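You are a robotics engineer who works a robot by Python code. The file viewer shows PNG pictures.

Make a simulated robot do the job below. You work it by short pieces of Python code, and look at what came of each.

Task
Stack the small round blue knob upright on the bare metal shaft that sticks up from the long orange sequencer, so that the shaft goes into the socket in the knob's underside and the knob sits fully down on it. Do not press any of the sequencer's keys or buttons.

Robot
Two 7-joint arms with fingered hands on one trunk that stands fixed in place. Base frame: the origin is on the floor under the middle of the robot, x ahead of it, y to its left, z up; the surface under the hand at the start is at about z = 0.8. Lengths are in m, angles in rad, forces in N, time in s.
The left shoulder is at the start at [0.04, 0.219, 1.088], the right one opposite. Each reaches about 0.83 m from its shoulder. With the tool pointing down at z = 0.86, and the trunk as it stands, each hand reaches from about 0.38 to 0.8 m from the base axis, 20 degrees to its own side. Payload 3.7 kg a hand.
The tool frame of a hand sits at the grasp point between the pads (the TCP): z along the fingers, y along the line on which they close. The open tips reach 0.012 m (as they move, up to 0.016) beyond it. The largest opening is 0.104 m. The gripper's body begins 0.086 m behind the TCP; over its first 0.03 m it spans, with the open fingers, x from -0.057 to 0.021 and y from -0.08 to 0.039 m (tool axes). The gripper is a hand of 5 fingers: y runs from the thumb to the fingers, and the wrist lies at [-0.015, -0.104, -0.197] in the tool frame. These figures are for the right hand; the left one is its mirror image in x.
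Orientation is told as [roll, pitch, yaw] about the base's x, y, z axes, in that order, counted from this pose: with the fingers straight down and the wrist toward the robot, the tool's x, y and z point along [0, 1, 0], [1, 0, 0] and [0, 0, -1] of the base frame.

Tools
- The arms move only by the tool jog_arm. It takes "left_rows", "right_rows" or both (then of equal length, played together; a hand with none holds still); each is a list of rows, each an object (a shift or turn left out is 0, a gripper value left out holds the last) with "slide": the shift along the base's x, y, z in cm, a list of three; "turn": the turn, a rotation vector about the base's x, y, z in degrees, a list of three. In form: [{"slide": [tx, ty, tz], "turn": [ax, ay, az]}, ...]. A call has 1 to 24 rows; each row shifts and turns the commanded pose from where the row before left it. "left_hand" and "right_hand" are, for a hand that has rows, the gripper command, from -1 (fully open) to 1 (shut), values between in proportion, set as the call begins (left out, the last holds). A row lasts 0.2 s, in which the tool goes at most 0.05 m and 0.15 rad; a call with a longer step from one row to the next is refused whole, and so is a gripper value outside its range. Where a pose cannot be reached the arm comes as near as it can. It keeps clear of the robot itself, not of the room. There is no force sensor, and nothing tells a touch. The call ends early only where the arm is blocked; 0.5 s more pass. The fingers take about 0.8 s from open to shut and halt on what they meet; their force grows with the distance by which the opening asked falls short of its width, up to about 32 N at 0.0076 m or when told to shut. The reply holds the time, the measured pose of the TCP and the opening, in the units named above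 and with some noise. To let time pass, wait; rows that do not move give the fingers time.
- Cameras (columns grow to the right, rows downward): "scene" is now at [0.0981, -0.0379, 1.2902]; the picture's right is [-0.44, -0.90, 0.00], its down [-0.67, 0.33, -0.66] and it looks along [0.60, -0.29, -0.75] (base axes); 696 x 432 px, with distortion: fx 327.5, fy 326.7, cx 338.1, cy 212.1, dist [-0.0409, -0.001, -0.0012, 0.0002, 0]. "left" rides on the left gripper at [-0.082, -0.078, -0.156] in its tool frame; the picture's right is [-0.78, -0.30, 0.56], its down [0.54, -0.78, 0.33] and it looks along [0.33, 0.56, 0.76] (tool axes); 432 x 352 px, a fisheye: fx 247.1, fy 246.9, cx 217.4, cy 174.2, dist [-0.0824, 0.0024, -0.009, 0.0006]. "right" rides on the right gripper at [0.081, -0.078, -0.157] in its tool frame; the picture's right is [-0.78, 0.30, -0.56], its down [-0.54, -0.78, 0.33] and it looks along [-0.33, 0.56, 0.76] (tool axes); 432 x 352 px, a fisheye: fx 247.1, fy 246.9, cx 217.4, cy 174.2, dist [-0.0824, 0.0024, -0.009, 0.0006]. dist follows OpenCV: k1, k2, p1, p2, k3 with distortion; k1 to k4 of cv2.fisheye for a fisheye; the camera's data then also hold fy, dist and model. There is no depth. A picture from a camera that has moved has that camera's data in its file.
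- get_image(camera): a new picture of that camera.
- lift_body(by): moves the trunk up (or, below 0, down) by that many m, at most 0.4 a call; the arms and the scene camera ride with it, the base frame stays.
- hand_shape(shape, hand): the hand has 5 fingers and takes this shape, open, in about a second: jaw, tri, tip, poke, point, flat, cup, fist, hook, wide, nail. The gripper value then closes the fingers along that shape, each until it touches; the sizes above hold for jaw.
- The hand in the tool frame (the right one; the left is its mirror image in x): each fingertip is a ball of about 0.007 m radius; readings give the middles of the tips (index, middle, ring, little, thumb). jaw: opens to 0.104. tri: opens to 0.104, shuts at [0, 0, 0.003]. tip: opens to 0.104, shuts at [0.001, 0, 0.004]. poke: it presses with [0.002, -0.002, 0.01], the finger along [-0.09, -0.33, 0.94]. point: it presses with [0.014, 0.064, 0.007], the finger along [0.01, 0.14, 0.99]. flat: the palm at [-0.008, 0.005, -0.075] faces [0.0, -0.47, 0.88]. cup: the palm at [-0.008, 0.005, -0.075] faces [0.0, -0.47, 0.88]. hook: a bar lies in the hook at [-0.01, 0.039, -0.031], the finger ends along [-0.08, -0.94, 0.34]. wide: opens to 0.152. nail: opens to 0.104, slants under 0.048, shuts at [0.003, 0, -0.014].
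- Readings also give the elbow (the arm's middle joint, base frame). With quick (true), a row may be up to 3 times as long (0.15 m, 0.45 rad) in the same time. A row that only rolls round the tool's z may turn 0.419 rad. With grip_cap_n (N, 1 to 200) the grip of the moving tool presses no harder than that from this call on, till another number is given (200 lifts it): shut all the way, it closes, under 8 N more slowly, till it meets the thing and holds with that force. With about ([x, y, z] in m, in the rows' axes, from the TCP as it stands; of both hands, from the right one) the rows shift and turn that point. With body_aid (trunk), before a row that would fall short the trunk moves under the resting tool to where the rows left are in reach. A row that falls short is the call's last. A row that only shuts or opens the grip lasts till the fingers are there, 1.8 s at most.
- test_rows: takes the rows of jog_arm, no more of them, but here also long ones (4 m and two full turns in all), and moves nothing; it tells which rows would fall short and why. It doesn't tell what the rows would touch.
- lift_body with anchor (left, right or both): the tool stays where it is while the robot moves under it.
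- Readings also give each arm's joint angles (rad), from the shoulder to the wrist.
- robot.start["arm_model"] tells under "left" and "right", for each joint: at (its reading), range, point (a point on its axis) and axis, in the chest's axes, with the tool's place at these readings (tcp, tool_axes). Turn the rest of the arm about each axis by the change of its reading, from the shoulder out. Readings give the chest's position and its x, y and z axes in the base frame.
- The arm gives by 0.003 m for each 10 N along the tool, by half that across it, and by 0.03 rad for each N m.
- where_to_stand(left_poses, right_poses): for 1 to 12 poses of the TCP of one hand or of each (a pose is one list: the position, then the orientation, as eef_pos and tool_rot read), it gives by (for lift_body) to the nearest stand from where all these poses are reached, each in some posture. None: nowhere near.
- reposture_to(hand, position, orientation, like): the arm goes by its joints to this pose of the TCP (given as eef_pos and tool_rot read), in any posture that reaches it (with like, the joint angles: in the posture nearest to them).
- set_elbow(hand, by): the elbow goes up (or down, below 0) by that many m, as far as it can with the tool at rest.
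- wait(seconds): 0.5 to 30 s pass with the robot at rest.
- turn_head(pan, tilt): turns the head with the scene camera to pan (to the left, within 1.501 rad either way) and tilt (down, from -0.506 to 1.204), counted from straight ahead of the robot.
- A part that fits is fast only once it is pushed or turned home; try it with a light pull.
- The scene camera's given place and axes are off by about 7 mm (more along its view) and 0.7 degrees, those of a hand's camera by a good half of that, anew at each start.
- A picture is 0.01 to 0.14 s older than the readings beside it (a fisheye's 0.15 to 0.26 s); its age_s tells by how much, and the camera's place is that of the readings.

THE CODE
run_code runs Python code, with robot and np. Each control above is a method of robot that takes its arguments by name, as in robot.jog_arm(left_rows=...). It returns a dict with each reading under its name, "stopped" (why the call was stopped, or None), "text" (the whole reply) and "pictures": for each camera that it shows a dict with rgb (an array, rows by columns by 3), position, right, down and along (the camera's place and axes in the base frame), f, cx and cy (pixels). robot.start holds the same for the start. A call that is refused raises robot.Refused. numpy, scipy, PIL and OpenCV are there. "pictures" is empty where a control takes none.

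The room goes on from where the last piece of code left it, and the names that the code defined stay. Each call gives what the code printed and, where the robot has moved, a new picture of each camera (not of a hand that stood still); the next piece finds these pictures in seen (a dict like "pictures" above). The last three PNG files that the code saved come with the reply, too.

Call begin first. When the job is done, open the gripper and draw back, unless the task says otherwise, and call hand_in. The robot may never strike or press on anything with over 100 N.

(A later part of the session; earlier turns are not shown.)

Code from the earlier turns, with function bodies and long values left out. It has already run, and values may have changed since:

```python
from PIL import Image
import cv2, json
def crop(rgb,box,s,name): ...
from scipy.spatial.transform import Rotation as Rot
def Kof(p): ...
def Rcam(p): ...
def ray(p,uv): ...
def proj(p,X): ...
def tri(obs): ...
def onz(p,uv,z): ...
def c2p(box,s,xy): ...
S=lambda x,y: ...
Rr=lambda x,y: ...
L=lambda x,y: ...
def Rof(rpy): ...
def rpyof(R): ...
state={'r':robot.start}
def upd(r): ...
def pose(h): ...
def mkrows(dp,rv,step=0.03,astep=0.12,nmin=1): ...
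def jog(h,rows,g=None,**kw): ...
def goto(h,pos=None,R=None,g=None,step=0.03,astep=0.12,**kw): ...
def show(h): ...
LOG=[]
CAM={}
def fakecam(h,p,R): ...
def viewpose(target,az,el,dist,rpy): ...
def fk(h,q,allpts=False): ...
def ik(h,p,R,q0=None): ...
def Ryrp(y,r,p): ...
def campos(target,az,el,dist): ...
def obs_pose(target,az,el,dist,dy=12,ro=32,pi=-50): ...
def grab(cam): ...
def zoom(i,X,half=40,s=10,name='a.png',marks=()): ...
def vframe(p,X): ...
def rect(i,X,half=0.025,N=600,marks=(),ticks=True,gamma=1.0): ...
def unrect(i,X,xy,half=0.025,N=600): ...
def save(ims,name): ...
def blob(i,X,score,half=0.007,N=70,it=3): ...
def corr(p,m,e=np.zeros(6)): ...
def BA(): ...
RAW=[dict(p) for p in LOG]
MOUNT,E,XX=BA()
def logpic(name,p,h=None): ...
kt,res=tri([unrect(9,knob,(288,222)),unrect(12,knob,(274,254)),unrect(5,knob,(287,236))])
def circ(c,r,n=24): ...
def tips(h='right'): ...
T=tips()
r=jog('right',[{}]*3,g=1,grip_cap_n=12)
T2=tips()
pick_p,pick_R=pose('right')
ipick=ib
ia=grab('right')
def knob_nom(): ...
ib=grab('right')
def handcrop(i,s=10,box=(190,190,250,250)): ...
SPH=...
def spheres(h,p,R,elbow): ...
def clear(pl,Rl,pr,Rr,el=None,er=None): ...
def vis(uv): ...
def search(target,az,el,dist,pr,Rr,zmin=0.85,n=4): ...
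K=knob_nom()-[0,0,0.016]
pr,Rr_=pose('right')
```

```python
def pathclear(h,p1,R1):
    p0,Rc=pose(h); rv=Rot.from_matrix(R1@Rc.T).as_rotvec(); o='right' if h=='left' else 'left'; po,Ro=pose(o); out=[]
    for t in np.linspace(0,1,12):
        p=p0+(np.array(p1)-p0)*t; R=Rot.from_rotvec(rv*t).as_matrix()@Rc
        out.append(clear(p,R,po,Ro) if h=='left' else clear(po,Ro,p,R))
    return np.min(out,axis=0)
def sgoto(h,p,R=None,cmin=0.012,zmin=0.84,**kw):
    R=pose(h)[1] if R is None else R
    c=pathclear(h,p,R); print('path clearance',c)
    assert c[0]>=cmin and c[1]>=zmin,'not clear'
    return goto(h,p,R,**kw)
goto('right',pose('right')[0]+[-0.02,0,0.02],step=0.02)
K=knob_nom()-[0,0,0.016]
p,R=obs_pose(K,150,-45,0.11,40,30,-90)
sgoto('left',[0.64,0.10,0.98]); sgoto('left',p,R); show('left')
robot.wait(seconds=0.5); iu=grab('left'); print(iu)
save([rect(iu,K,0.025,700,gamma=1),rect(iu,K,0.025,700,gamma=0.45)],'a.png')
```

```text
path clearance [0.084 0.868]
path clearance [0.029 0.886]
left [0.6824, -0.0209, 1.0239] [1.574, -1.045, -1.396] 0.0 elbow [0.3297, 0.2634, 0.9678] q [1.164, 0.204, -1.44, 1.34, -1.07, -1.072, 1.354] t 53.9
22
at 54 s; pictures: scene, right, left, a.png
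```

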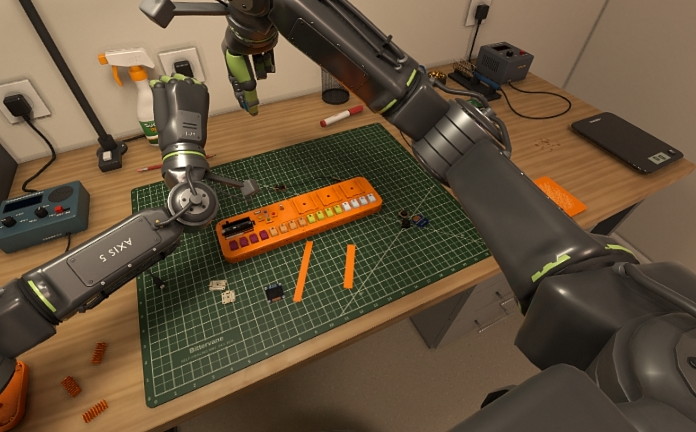

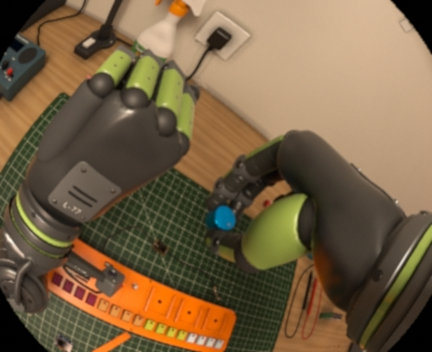

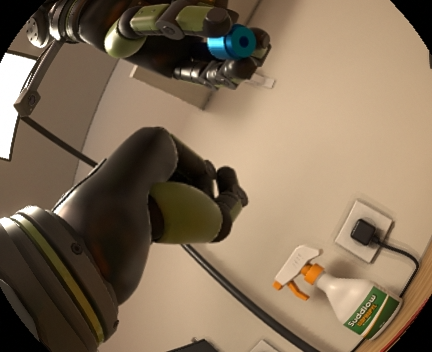

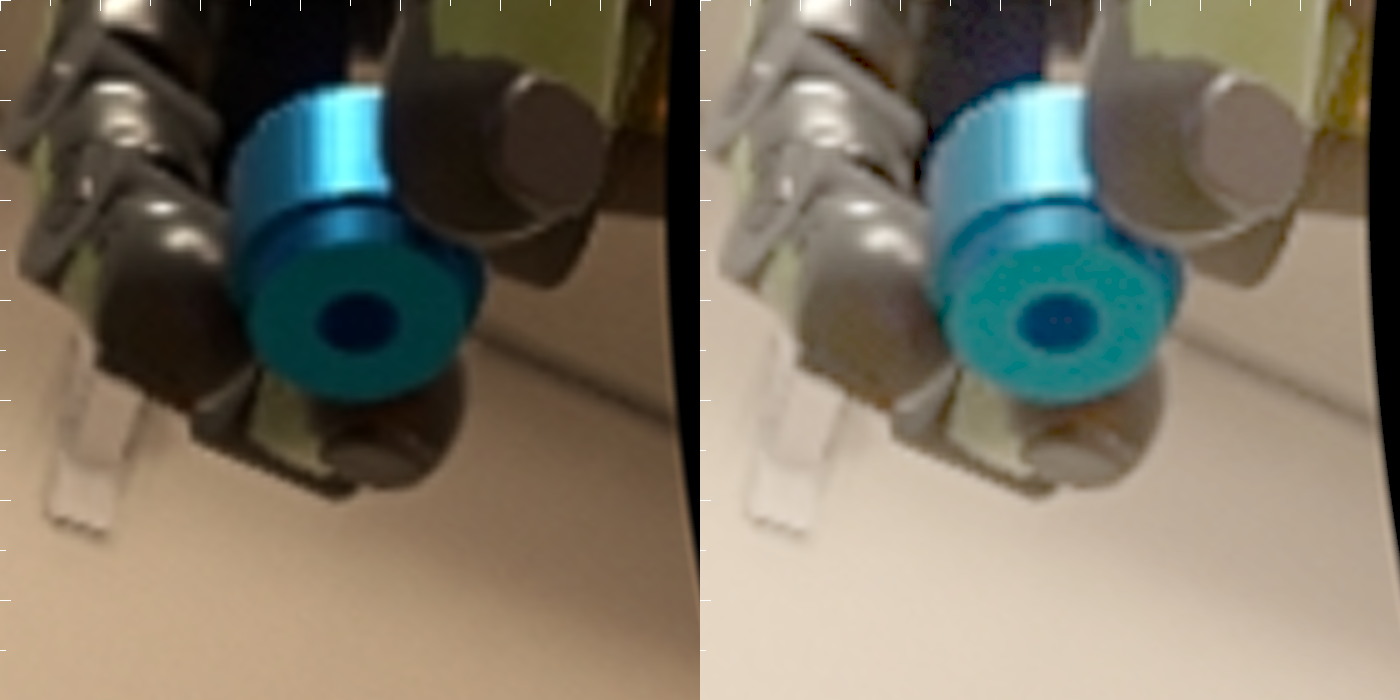

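```python
def grabk():
    robot.wait(seconds=0.5); i=grab('left'); LOG[i]['rp'],LOG[i]['rR']=pose('right'); LOG[i]['K']=knob_nom()-[0,0,0.016]; return i
LOG[iu]['rp'],LOG[iu]['rR']=pose('right'); LOG[iu]['K']=K
Rpl=Rof([0,0,np.radians(30)])
sgoto('right',pose('right')[0],Rpl); show('right')
iu2=grabk()
sgoto('right',pose('right')[0]+[-0.025,0.012,0.015],Rpl); iu3=grabk()
# level side views: lower the knob to the camera's height
c=LOG[iu3]['position']; print(c)
save([rect(i,LOG[i]['K'],0.018,600,gamma=0.6) for i in (iu,iu2,iu3)],'a.png')
K=knob_nom()-[0,0,0.008]; pr,Rr_=pose('right')
c1=search(K,120,0,0.11,pr,Rr_); c2=search(K,160,0,0.11,pr,Rr_)
```

```text
path clearance [0.033 0.886]
right [0.5993, -0.1217, 1.008] [0.008, -0.005, 0.526] 0.0113 elbow [0.3306, -0.3387, 1.0334] q [1.333, 0.426, -0.737, 1.424, 1.03, -1.593, 0.19] t 56.5
path clearance [0.019 0.886]
[ 0.5295 -0.0768  0.9143]
120 0 0.11 (np.float64(0.043), np.float64(0.913), 40, 40, -70, array([352.,  22.])) [ 0.6991 -0.0239  1.0828] [ 1.5  0.4 -1.6  1.5 -0.5 -0.6  1.3]
120 0 0.11 (np.float64(0.041), np.float64(0.913), 30, 30, -70, array([369.,  69.])) [ 0.6995 -0.0457  1.0732] [ 1.4  0.4 -1.4  1.4 -0.8 -0.3  1.6]
120 0 0.11 (np.float64(0.045), np.float64(0.913), 30, 30, -60, array([345.,  36.])) [ 0.7078 -0.0328  1.0467] [ 1.5  0.4 -1.6  1.4 -0.4 -0.4  1.4]
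120 0 0.11 (np.float64(0.052), np.float64(0.913), 30, 20, -70, array([387.,  81.])) [ 0.7041 -0.0378  1.0618] [ 1.3  0.4 -1.3  1.3 -0.9 -0.3  1.7]
160 0 0.11 (np.float64(0.044), np.float64(0.913), 30, 30, -70, array([369.,  69.])) [0.631  0.0214 1.0732] [ 1.3  0.3 -1.3  1.7 -0.5 -1.4  0.9]
160 0 0.11 (np.float64(0.04), np.float64(0.913), 20, 20, -70, array([369., 116.])) [0.6442 0.0011 1.0618] [ 1.2  0.3 -1.3  1.7 -0.5 -1.2  1.1]
160 0 0.11 (np.float64(0.056), np.float64(0.913), 30, 20, -70, array([387.,  81.])) [0.6295 0.0303 1.0618] [ 1.2  0.3 -1.3  1.7 -0.6 -1.4  1. ]
160 0 0.11 (np.float64(0.048), np.float64(0.913), 20, 10, -80, array([401., 161.])) [0.6382 0.0028 1.0785] [ 1.1  0.3 -1.3  1.7 -0.8 -1.1  1.4]
at 58 s; pictures: scene, right, a.png
```

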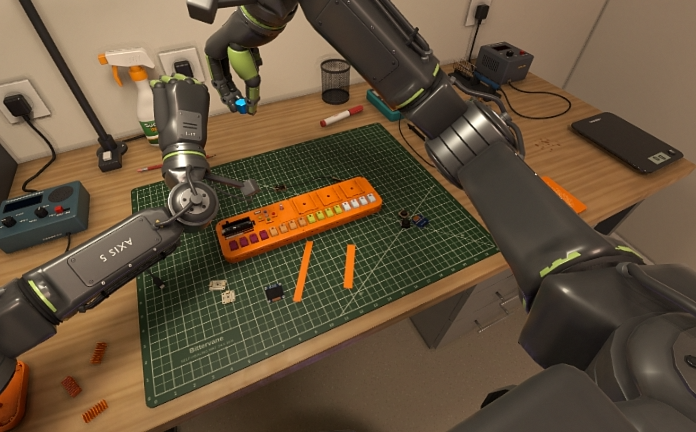

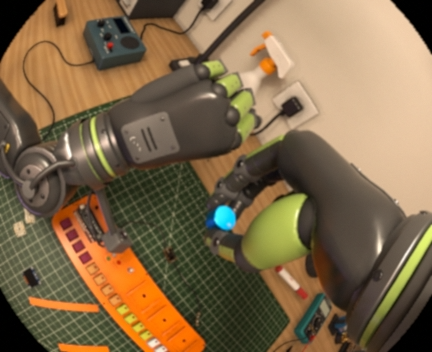

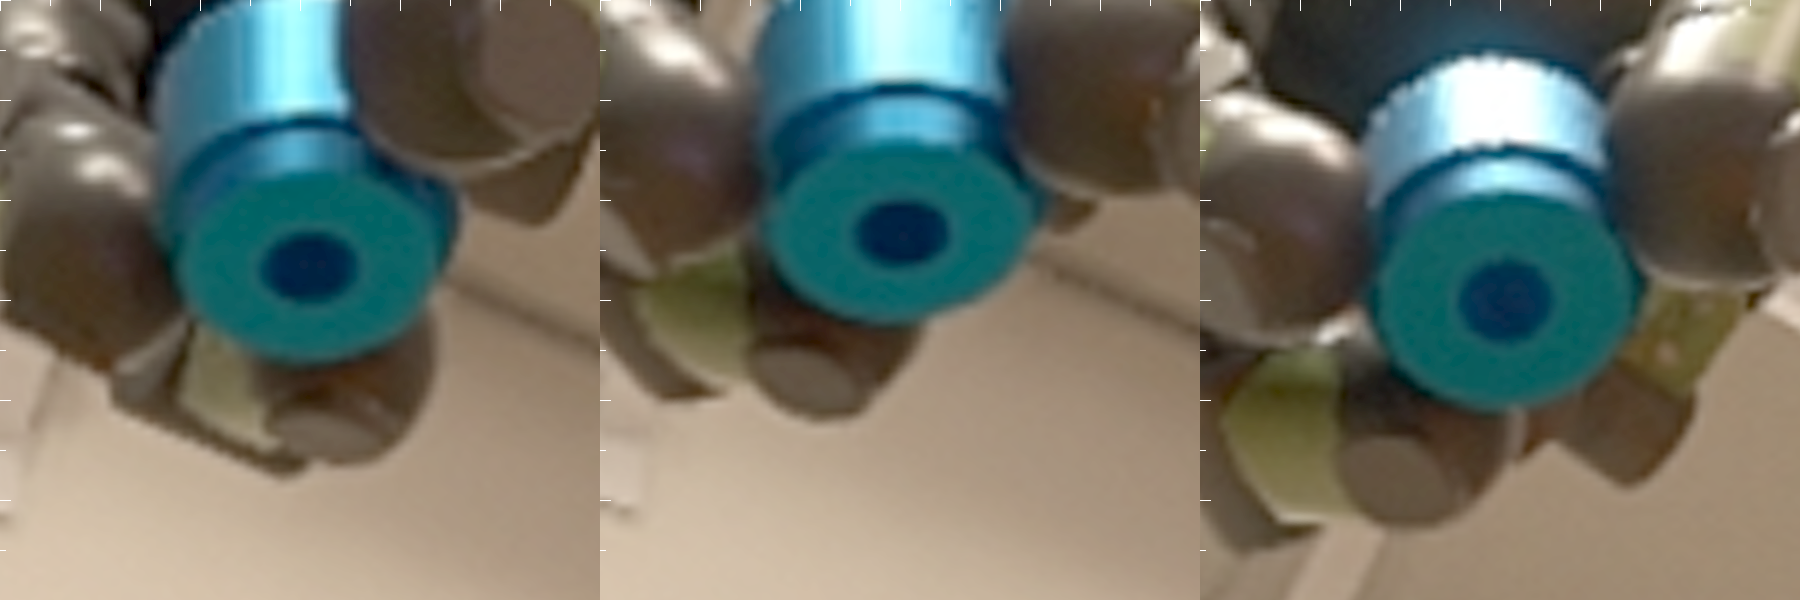

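```python
def rest(t=0.5): return upd(robot.wait(seconds=t))
def grabk():
    rest(); i=grab('left'); LOG[i]['rp'],LOG[i]['rR']=pose('right'); LOG[i]['K']=knob_nom()-[0,0,0.016]; return i
place=np.array([0.5287,-0.1304,0.84]); q,e=ik('right',place,Rpl); er=fk('right',q,True)[2][3]; print(q,e,er)
def search2(az,el,dist):
    out=[]; tg=np.array([0.5287,-0.1304,0.836]); c=campos(tg,az,el,dist)
    for dy in range(0,41,5):
      for ro in range(0,61,5):
        for pi in range(-80,-29,5):
            R=Ryrp(az-180+dy,ro,pi); p=c-R@CAM['left'][0]; cam=fakecam('left',p,R)
            uv=proj(cam,[tg-[0,0,0.015],tg+[0,0,0.05]])
            if not (vis(uv[0]) and vis(uv[1])): continue
            cl,z=clear(p,R,place,Rpl,er=er); cl2,_=clear(p,R,place+[0,0,0.05],Rpl,er=er)
            if min(cl,cl2)>0.012 and z>0.842: out.append((min(cl,cl2),z,dy,ro,pi,uv.round().tolist(),p,R))
    out.sort(key=lambda o:-o[0])
    for o in out[:4]:
        q,e=ik('left',o[6],o[7]); print(az,el,dist,o[:6],o[6],q.round(1),round(e,3))
for az in (100,130,160): search2(az,16,0.125)
```

```text
[ 0.8887  0.6212 -0.7965  1.8052  0.872  -1.3602  0.321 ] 0.00010026126546576678 [ 0.2553 -0.392   0.9313]
100 16 0.125 (np.float64(0.044), np.float64(0.845), 20, 20, -50, [[395.0, 112.0], [293.0, 28.0]]) [ 0.6714 -0.1145  0.8593] [ 1.   0.1 -1.1  0.9 -0.7  0.4  1.2] 0.0
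100 16 0.125 (np.float64(0.039), np.float64(0.845), 20, 25, -50, [[394.0, 101.0], [285.0, 27.0]]) [ 0.672  -0.1141  0.8672] [ 1.   0.1 -1.1  0.9 -0.7  0.4  1.2] 0.0
100 16 0.125 (np.float64(0.036), np.float64(0.845), 20, 25, -55, [[405.0, 118.0], [298.0, 43.0]]) [ 0.668  -0.1199  0.8808] [ 1.   0.1 -1.   0.9 -0.7  0.4  1.1] 0.0
100 16 0.125 (np.float64(0.034), np.float64(0.845), 20, 30, -50, [[391.0, 90.0], [277.0, 26.0]]) [ 0.6719 -0.1142  0.8751] [ 1.   0.1 -1.1  1.  -0.7  0.3  1.1] 0.0
130 16 0.125 (np.float64(0.05), np.float64(0.845), 20, 20, -50, [[395.0, 112.0], [293.0, 28.0]]) [ 0.6443 -0.0452  0.8593] [ 1.2  0.4 -1.6  1.5 -0.5 -0.6  1.4] 0.0
130 16 0.125 (np.float64(0.045), np.float64(0.845), 20, 25, -50, [[394.0, 101.0], [285.0, 27.0]]) [ 0.6447 -0.0447  0.8672] [ 1.2  0.4 -1.6  1.5 -0.5 -0.7  1.4] 0.0
130 16 0.125 (np.float64(0.042), np.float64(0.845), 20, 25, -55, [[405.0, 118.0], [298.0, 43.0]]) [ 0.6441 -0.0517  0.8808] [ 1.2  0.4 -1.6  1.5 -0.7 -0.6  1.5] 0.0
130 16 0.125 (np.float64(0.041), np.float64(0.845), 15, 20, -50, [[385.0, 126.0], [283.0, 45.0]]) [ 0.643  -0.062   0.8593] [ 1.2  0.4 -1.6  1.4 -0.6 -0.5  1.5] 0.0
160 16 0.125 (np.float64(0.054), np.float64(0.845), 20, 20, -50, [[395.0, 112.0], [293.0, 28.0]]) [0.5863 0.0012 0.8593] [ 0.9  0.3 -1.4  1.7 -0.6 -1.4  1.1] 0.0
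160 16 0.125 (np.float64(0.049), np.float64(0.845), 20, 25, -50, [[394.0, 101.0], [285.0, 27.0]]) [0.5863 0.0018 0.8672] [ 0.9  0.3 -1.4  1.7 -0.5 -1.4  1.1] 0.0
160 16 0.125 (np.float64(0.046), np.float64(0.845), 20, 25, -55, [[405.0, 118.0], [298.0, 43.0]]) [ 0.5892 -0.0045  0.8808] [ 0.9  0.3 -1.4  1.7 -0.6 -1.4  1.1] 0.0
160 16 0.125 (np.float64(0.045), np.float64(0.845), 15, 20, -50, [[385.0, 126.0], [283.0, 45.0]]) [ 0.5935 -0.014   0.8593] [ 0.9  0.3 -1.4  1.7 -0.5 -1.3  1.2] 0.0
at 58 s; pictures: none, as the robot has not moved
```

```python
TG=np.array([0.5287,-0.1304,0.836])
def obs(az,el=18,dist=0.125): return obs_pose(TG,az,el,dist,13,24,-50)
def observe(az,el=18,dist=0.125):
    a0=state.get('az',az)
    for a in np.linspace(a0,az,int(np.ceil(abs(az-a0)/22))+1)[(0 if a0==az else 1):]:
        p,R=obs(a,el,dist); sgoto('left',p,R,zmin=0.842,step=0.02)
    state['az']=az
sgoto('right',[0.57,-0.16,1.02])
p,R=obs(135); sgoto('left',p+[0,0.02,0.06],R); observe(135); show('left')
sgoto('right',[0.5287,-0.1330,0.95],Rpl,step=0.02); sgoto('right',[0.5287,-0.1304,0.882],Rpl,step=0.015); show('right')
j1=grabk(); jr=grab('right'); show('right')
observe(100); j2=grabk()
observe(160); j3=grabk(); show('right')
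print(j1,j2,j3)
save([rect(i,LOG[i]['K']+[0,0,0.007],0.018,600,gamma=0.7) for i in (j2,j1,j3)],'a.png')
```

```text
path clearance [0.017 0.886]
path clearance [0.069 0.886]
path clearance [0.086 0.849]
left [0.6397, -0.0601, 0.8694] [0.6, -0.775, -1.014] 0.0 elbow [0.3159, 0.3092, 0.9586] q [1.122, 0.356, -1.482, 1.506, -0.471, -0.607, 1.255] t 62.3
path clearance [0.048 0.85 ]
path clearance [0.033 0.85 ]
right [0.531, -0.1301, 0.8825] [0.0, -0.003, 0.523] 0.0105 elbow [0.2664, -0.3896, 0.9456] q [0.97, 0.609, -0.761, 1.824, 0.923, -1.459, 0.337] t 65.0
right [0.531, -0.1301, 0.8827] [0.0, -0.003, 0.523] 0.0105 elbow [0.2664, -0.3896, 0.9456] q [0.97, 0.609, -0.761, 1.824, 0.923, -1.461, 0.337] t 65.5
path clearance [0.028 0.849]
path clearance [0.023 0.849]
path clearance [0.024 0.849]
path clearance [0.028 0.849]
path clearance [0.031 0.848]
right [0.531, -0.1302, 0.8829] [0.0, -0.003, 0.523] 0.0109 elbow [0.2662, -0.3907, 0.9499] q [0.97, 0.609, -0.761, 1.824, 0.923, -1.461, 0.337] t 72.4
25 27 28
at 72 s; pictures: scene, right, left, a.png
```

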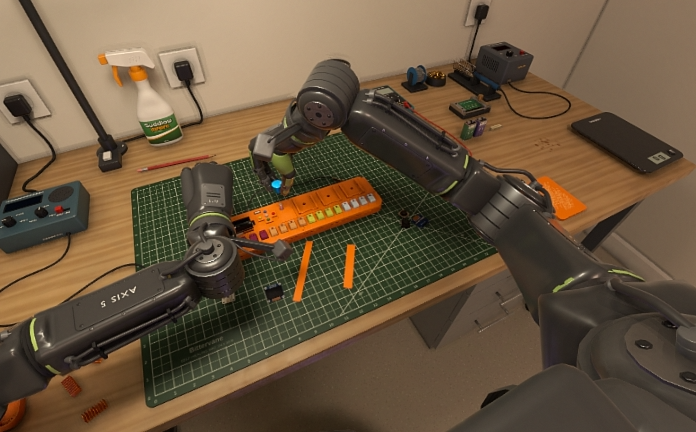

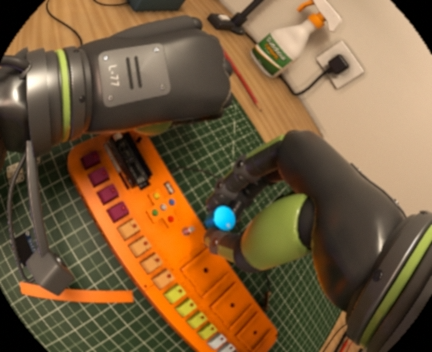

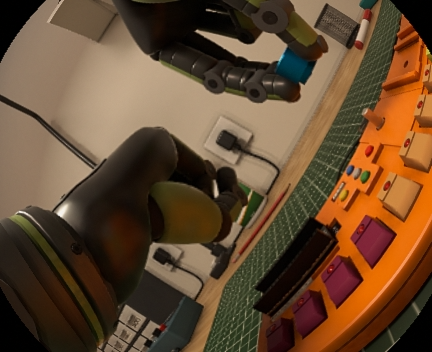

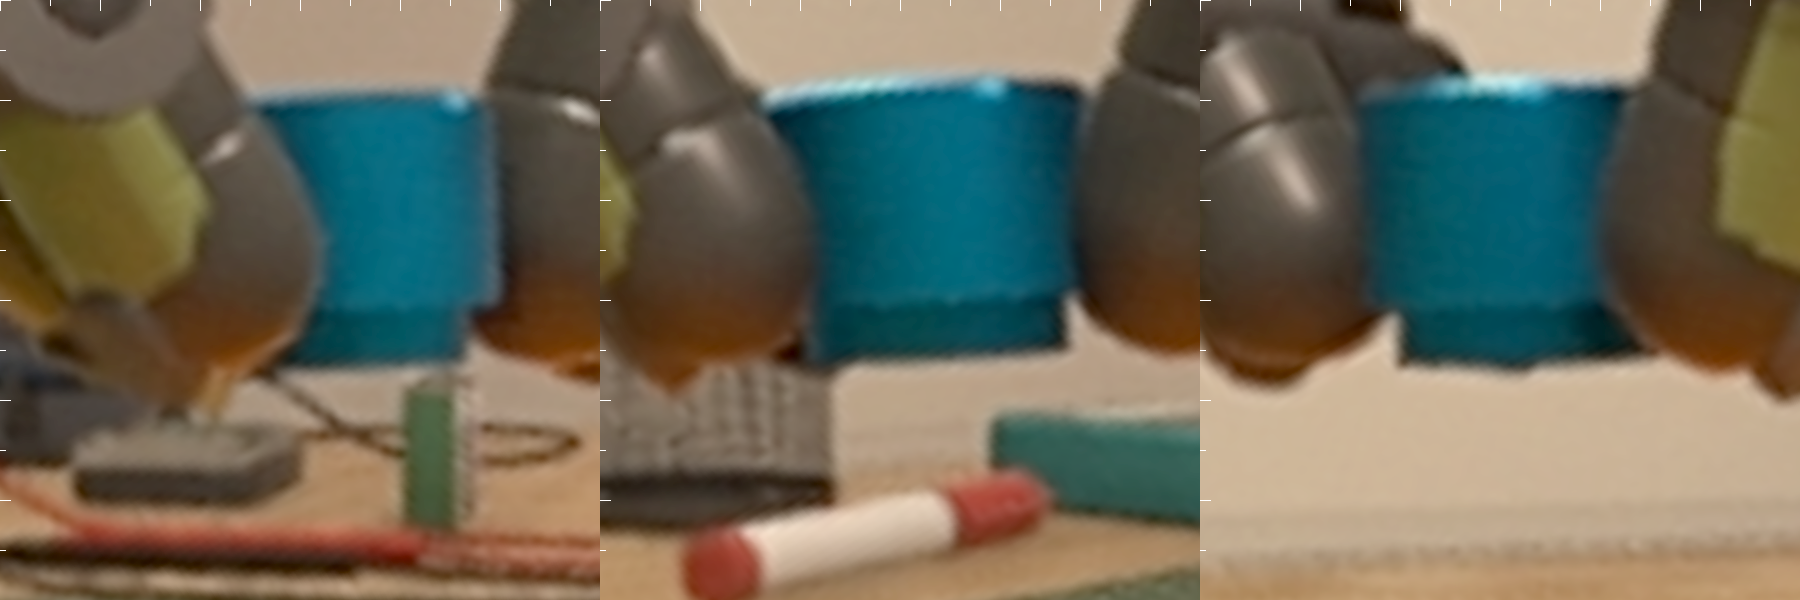

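```python
def torect(p,X,pts,half,N):
    o,f,rt,dn,D=vframe(p,X); d=np.atleast_2d(pts)-o; d=d*(D/(d@f))[:,None]
    return np.stack([N/2+(d@rt)*N/2/half,N/2+(d@dn)*N/2/half],1)
def axisof(t): a=np.array([t[0],t[1],1.]); return a/np.linalg.norm(a)
def ring(c,a,r,n=72):
    e1=np.cross(a,[0,1,0.]); e1/=np.linalg.norm(e1); e2=np.cross(a,e1); th=np.linspace(0,2*np.pi,n,endpoint=False)
    return c+r*(np.cos(th)[:,None]*e1+np.sin(th)[:,None]*e2)
from scipy.spatial import ConvexHull
def sdist(poly,pts):
    eq=ConvexHull(poly).equations; return (pts@eq[:,:2].T+eq[:,2]).max(1)
def knob_polys(p,X,half,N,b,t,dims):
    a=axisof(t); R,r,H,h=dims
    A=np.vstack([ring(b+a*h,a,R),ring(b+a*(H-0.0005),a,R),ring(b+a*H,a,R-0.0005)]); B=np.vstack([ring(b,a,r),ring(b+a*h,a,r)])
    return torect(p,X,A,half,N),torect(p,X,B,half,N)
def edgepts(a,boxes):
    # boxes: (x0,y0,x1,y1,dir) dir 'v' scans columns, 'h' scans rows; edge = half-way level of the red channel
    g=a[...,0].astype(float); out=[]
    for x0,y0,x1,y1,d in boxes:
        sub=g[y0:y1,x0:x1] if d=='h' else g[y0:y1,x0:x1].T
        for k in range(0,sub.shape[0],4):
            s=sub[k]; lv=(s[:3].mean()+s[-3:].mean())/2; z=np.where((s[:-1]-lv)*(s[1:]-lv)<=0)[0]
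            if len(z)==0: continue
            j=z[np.argmax(np.abs(np.diff(s))[z])]; f=j+(lv-s[j])/(s[j+1]-s[j]+1e-9)
            out.append((x0+f,y0+k) if d=='h' else (x0+k,y0+f))
    return np.array(out)
V=[(j2,[(310,345,450,385,'v'),(445,320,490,350,'h'),(270,70,420,115,'v')]),
   (j1,[(240,335,450,380,'v'),(445,305,485,340,'h')]),
   (j3,[(215,340,430,385,'v'),(180,322,222,352,'h')])]
ims=[]
for i,bx in V:
    X=LOG[i]['K']+[0,0,0.007]; a=rect(i,X,0.018,600)
    for b in bx:
        e=edgepts(a,[b])
        if b[4]=='v': print(i,b,'slope deg',np.degrees(np.polyfit(e[:,0],e[:,1],1)[0]).round(2),e.mean(0))
        else: print(i,b,e.mean(0))
    for q in edgepts(a,bx): cv2.circle(a,(int(round(q[0])),int(round(q[1]))),1,(255,255,0),-1)
    ims.append(a)
save(ims,'a.png')
for i,_ in V: print(LOG[i]['position'],LOG[i]['K'])
save([rect(i,TG,0.018,600) for i in (j2,j1,j3)],'b.png')
```

```text
27 (310, 345, 450, 385, 'v') slope deg -4.62 [378.     366.5514]
27 (445, 320, 490, 350, 'h') [457.6875 334.    ]
27 (270, 70, 420, 115, 'v') slope deg -2.56 [344.      93.8076]
25 (240, 335, 450, 380, 'v') slope deg -3.42 [344.     359.4501]
25 (445, 305, 485, 340, 'h') [465.7831 321.    ]
28 (215, 340, 430, 385, 'v') slope deg -1.82 [321.     366.2238]
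28 (180, 322, 222, 352, 'h') [198.6865 336.    ]
[ 0.5089 -0.0071  0.8748] [ 0.5325 -0.1289  0.8671]
[ 0.4443 -0.041   0.8766] [ 0.5325 -0.1287  0.867 ]
[ 0.4113 -0.088   0.8752] [ 0.5325 -0.1288  0.8672]
at 72 s; pictures: a.png, b.png
```

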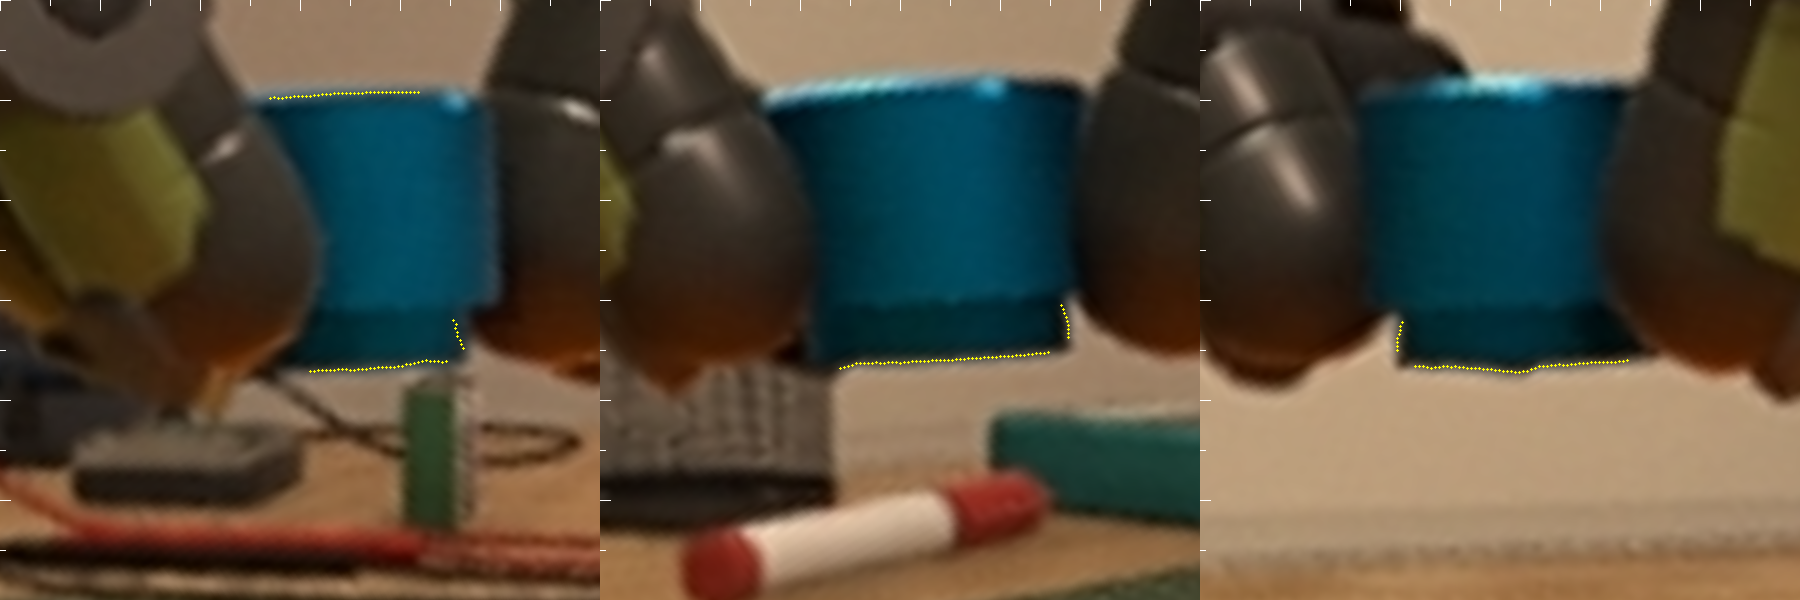

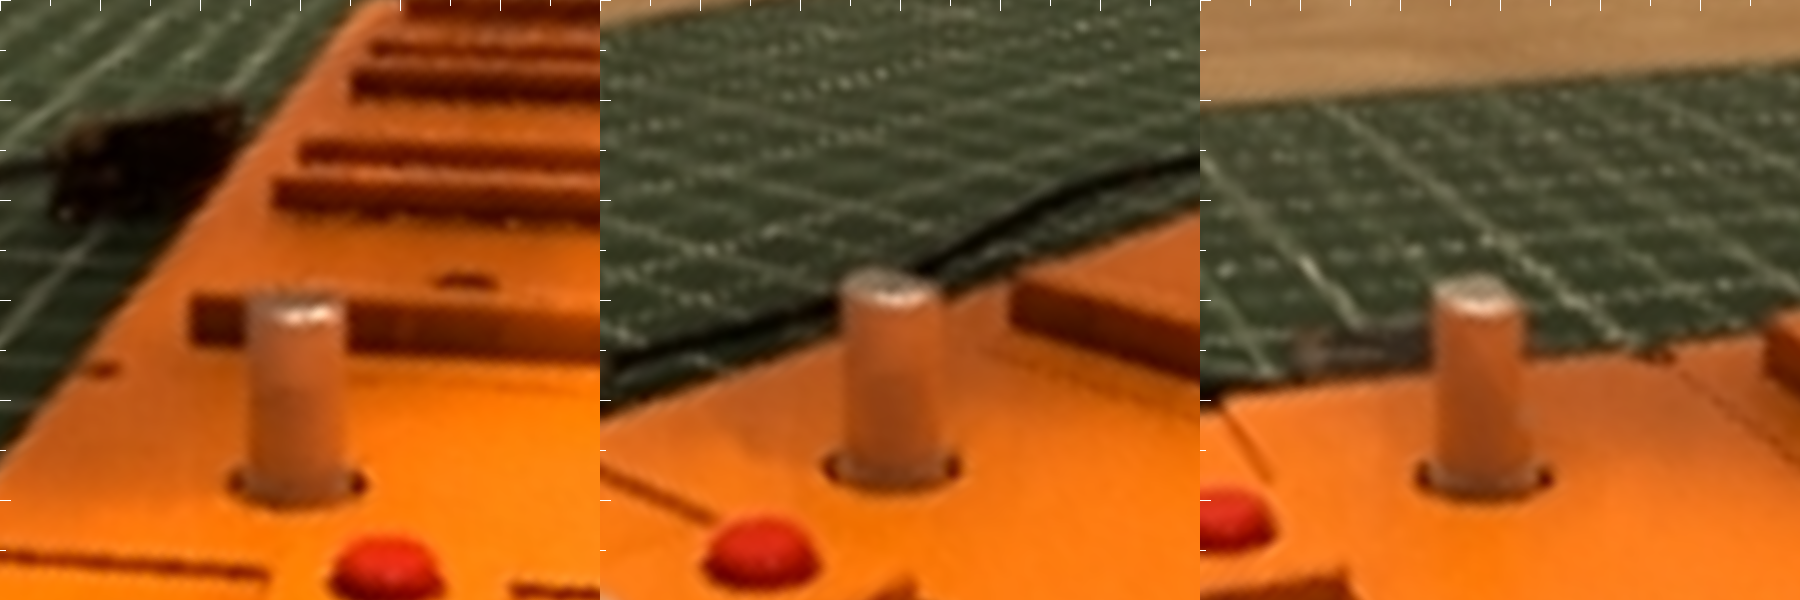

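```python
jog('right',[{'turn':[0.33,-1.083,0],'slide':[-0.02,0,0]}]*3); rest(); show('right')
j3=grabk(); observe(138); j1=grabk(); observe(105); j2=grabk(); show('right')
print(j1,j2,j3)
XK=np.array([0.530,-0.1304,0.878])
save([rect(i,XK,0.018,600,gamma=0.7) for i in (j2,j1,j3)],'a.png')
```

```text
right [0.5289, -0.1287, 0.8832] [-0.01, -0.058, 0.522] 0.0104 elbow [0.2644, -0.3941, 0.9442] q [0.937, 0.632, -0.75, 1.874, 0.888, -1.415, 0.351] t 73.7
path clearance [0.031 0.848]
path clearance [0.03  0.849]
path clearance [0.027 0.849]
right [0.53, -0.1299, 0.8828] [-0.01, -0.058, 0.522] 0.0101 elbow [0.2634, -0.3955, 0.9425] q [0.935, 0.634, -0.749, 1.876, 0.888, -1.414, 0.351] t 78.3
30 31 29
at 78 s; pictures: scene, right, left, a.png
```

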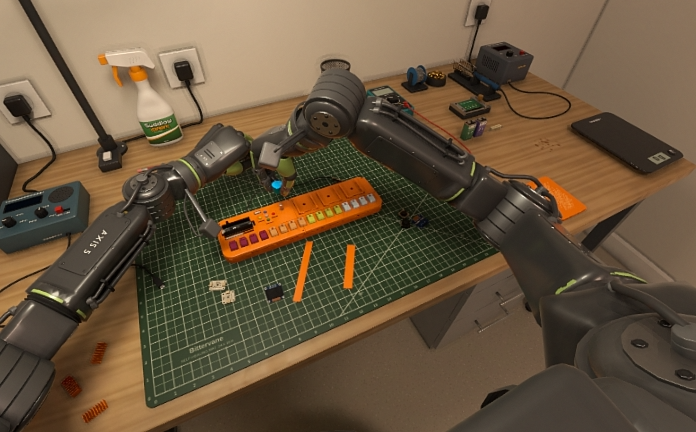

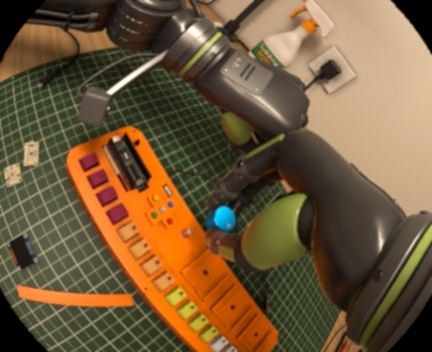

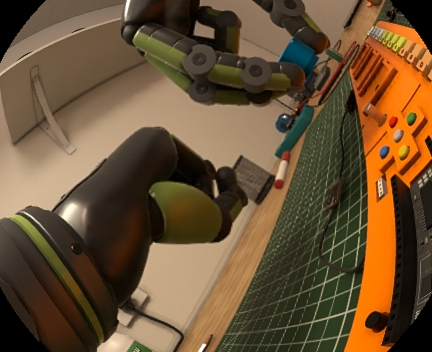

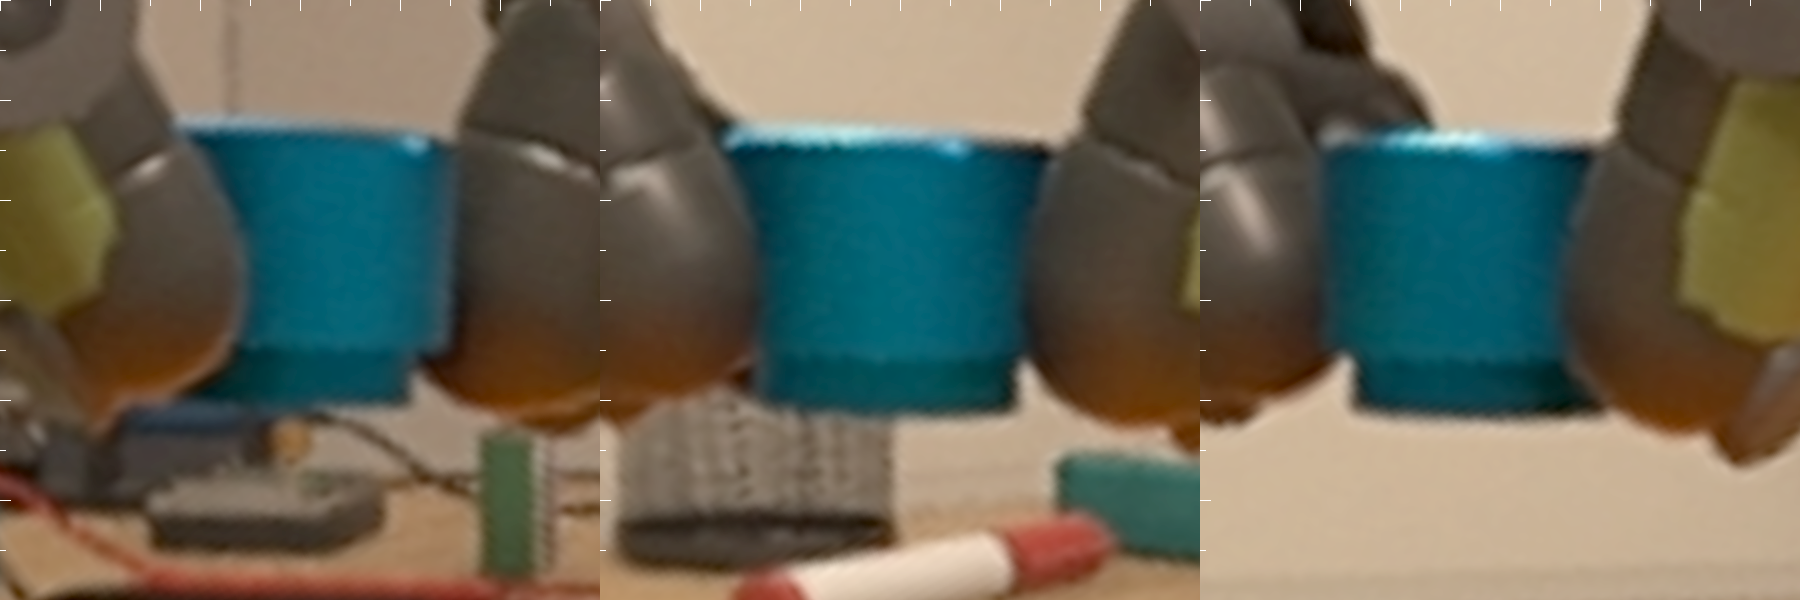

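```python
jog('right',[{'turn':[-0.15,0.5,0],'slide':[-0.2,0.07,-0.7]}]+[{'slide':[-0.02,0.01,-0.6]}]*4); rest(1.5); show('right')
j2=grabk(); show('right'); observe(138); j1=grabk(); show('right'); observe(163); j3=grabk(); show('right')
print(j2,j1,j3)
save([rect(i,TG+[0,0,0.002],0.018,600,gamma=0.7) for i in (j2,j1,j3)],'a.png')
```

```text
right [0.5276, -0.13, 0.8518] [-0.013, -0.051, 0.522] 0.0102 elbow [0.2526, -0.3981, 0.93] q [0.874, 0.637, -0.771, 1.869, 0.843, -1.358, 0.344] t 81.2
right [0.5276, -0.1299, 0.8518] [-0.013, -0.051, 0.522] 0.0102 elbow [0.2526, -0.3981, 0.93] q [0.874, 0.637, -0.771, 1.869, 0.843, -1.358, 0.344] t 81.7
path clearance [0.032 0.849]
path clearance [0.032 0.849]
right [0.5276, -0.1297, 0.8518] [-0.013, -0.051, 0.522] 0.0102 elbow [0.2514, -0.3963, 0.9317] q [0.876, 0.635, -0.771, 1.869, 0.845, -1.36, 0.344] t 84.6
path clearance [0.033 0.848]
path clearance [0.037 0.849]
right [0.5278, -0.1302, 0.8518] [-0.015, -0.05, 0.523] 0.0102 elbow [0.2531, -0.3937, 0.9295] q [0.878, 0.635, -0.771, 1.868, 0.845, -1.36, 0.344] t 87.6
32 33 34
at 88 s; pictures: scene, right, left, a.png
```

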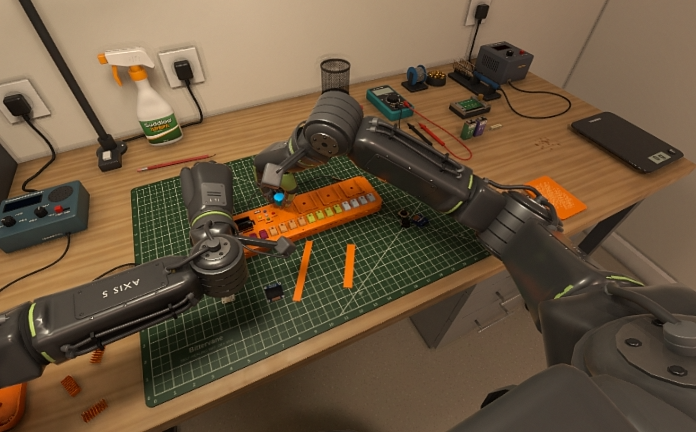

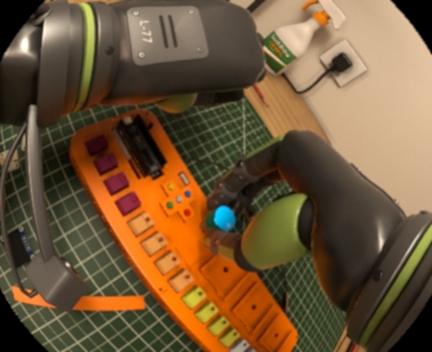

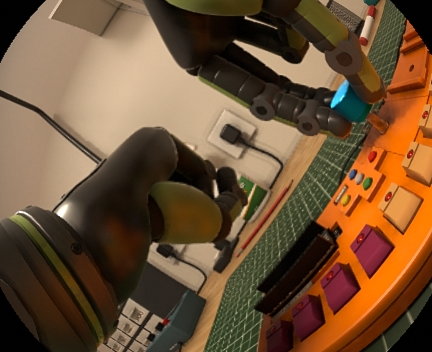

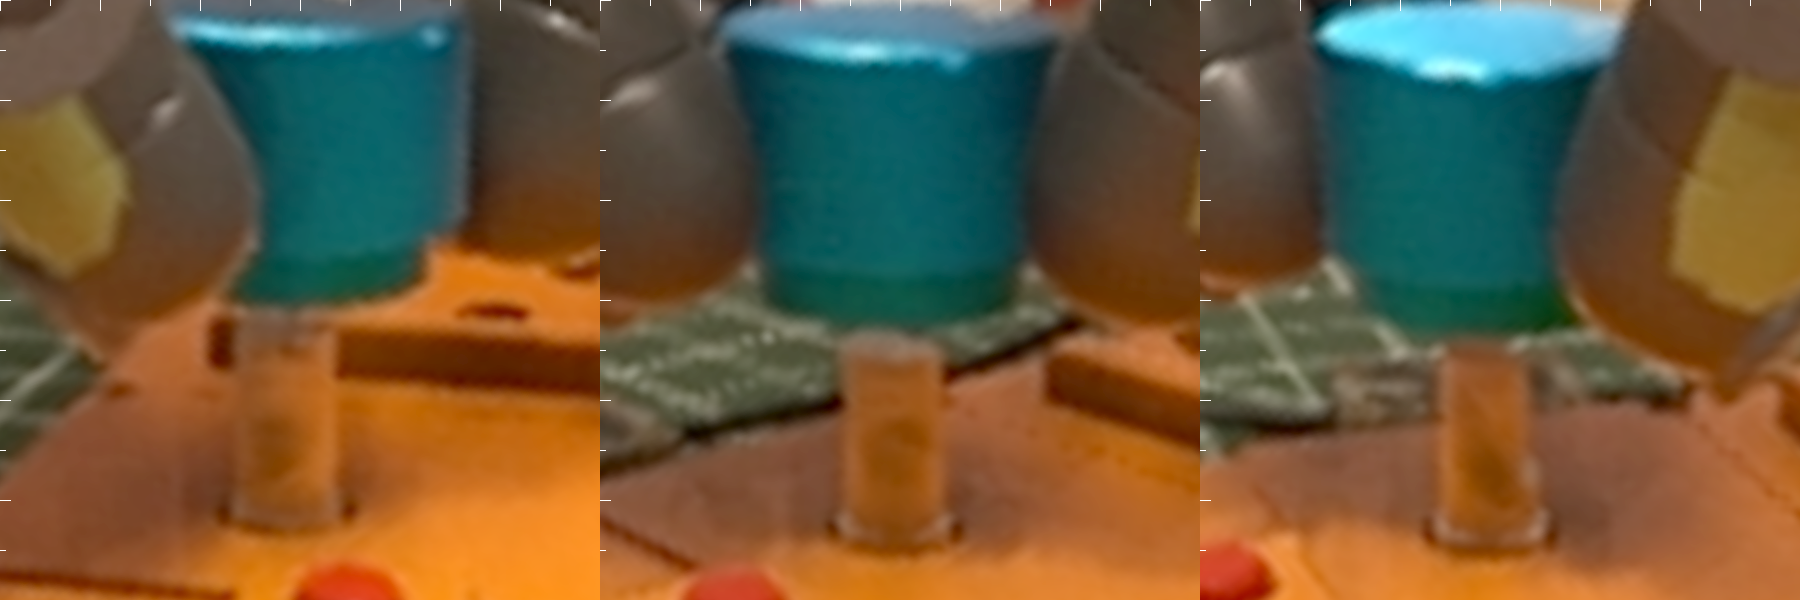

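```python
def grabavg(cam,n=4):
    i=grab(cam); acc=np.asarray(RAW[i]['rgb']).astype(float)
    for _ in range(n-1): acc+=robot.get_image(camera=cam)['pictures'][cam]['rgb']
    RAW[i]['rgb']=LOG[i]['rgb']=(acc/n).round().astype(np.uint8); LOG[i]['rp'],LOG[i]['rR']=pose('right'); return i
rest(); k3=grabavg('left'); kr=grabavg('right'); show('right')
XV=TG+[0,0,0.004]
def ov(i,b,t,s,X=None,half=0.018,N=800,dims=(0.0098,0.008,0.016,0.0035),gamma=0.7):
    X=XV if X is None else X
    a=axisof(t); R,r,H,h=dims
    mk=list(ring(b,a,r,36))+list(ring(b+a*h,a,R,36))+list(ring(b+a*H,a,R,36))+circ(s,0.0041)+circ(s+[0,0,0.0116],0.003,16)+[XX[k] for k in ('red','green','blue')]
    return rect(i,X,half,N,marks=mk,gamma=gamma)
save([rect(k3,XV,0.018,900,gamma=0.7),rect(kr,XV,0.03,900,gamma=0.8)],'a.png')
save([rect(j2,XV,0.018,900,gamma=0.7),rect(j1,XV,0.018,900,gamma=0.7)],'b.png')
```

```text
right [0.5278, -0.1302, 0.8518] [-0.015, -0.05, 0.523] 0.0102 elbow [0.2531, -0.3937, 0.9295] q [0.878, 0.635, -0.771, 1.868, 0.845, -1.36, 0.344] t 88.1
at 88 s; pictures: scene, a.png, b.png
```

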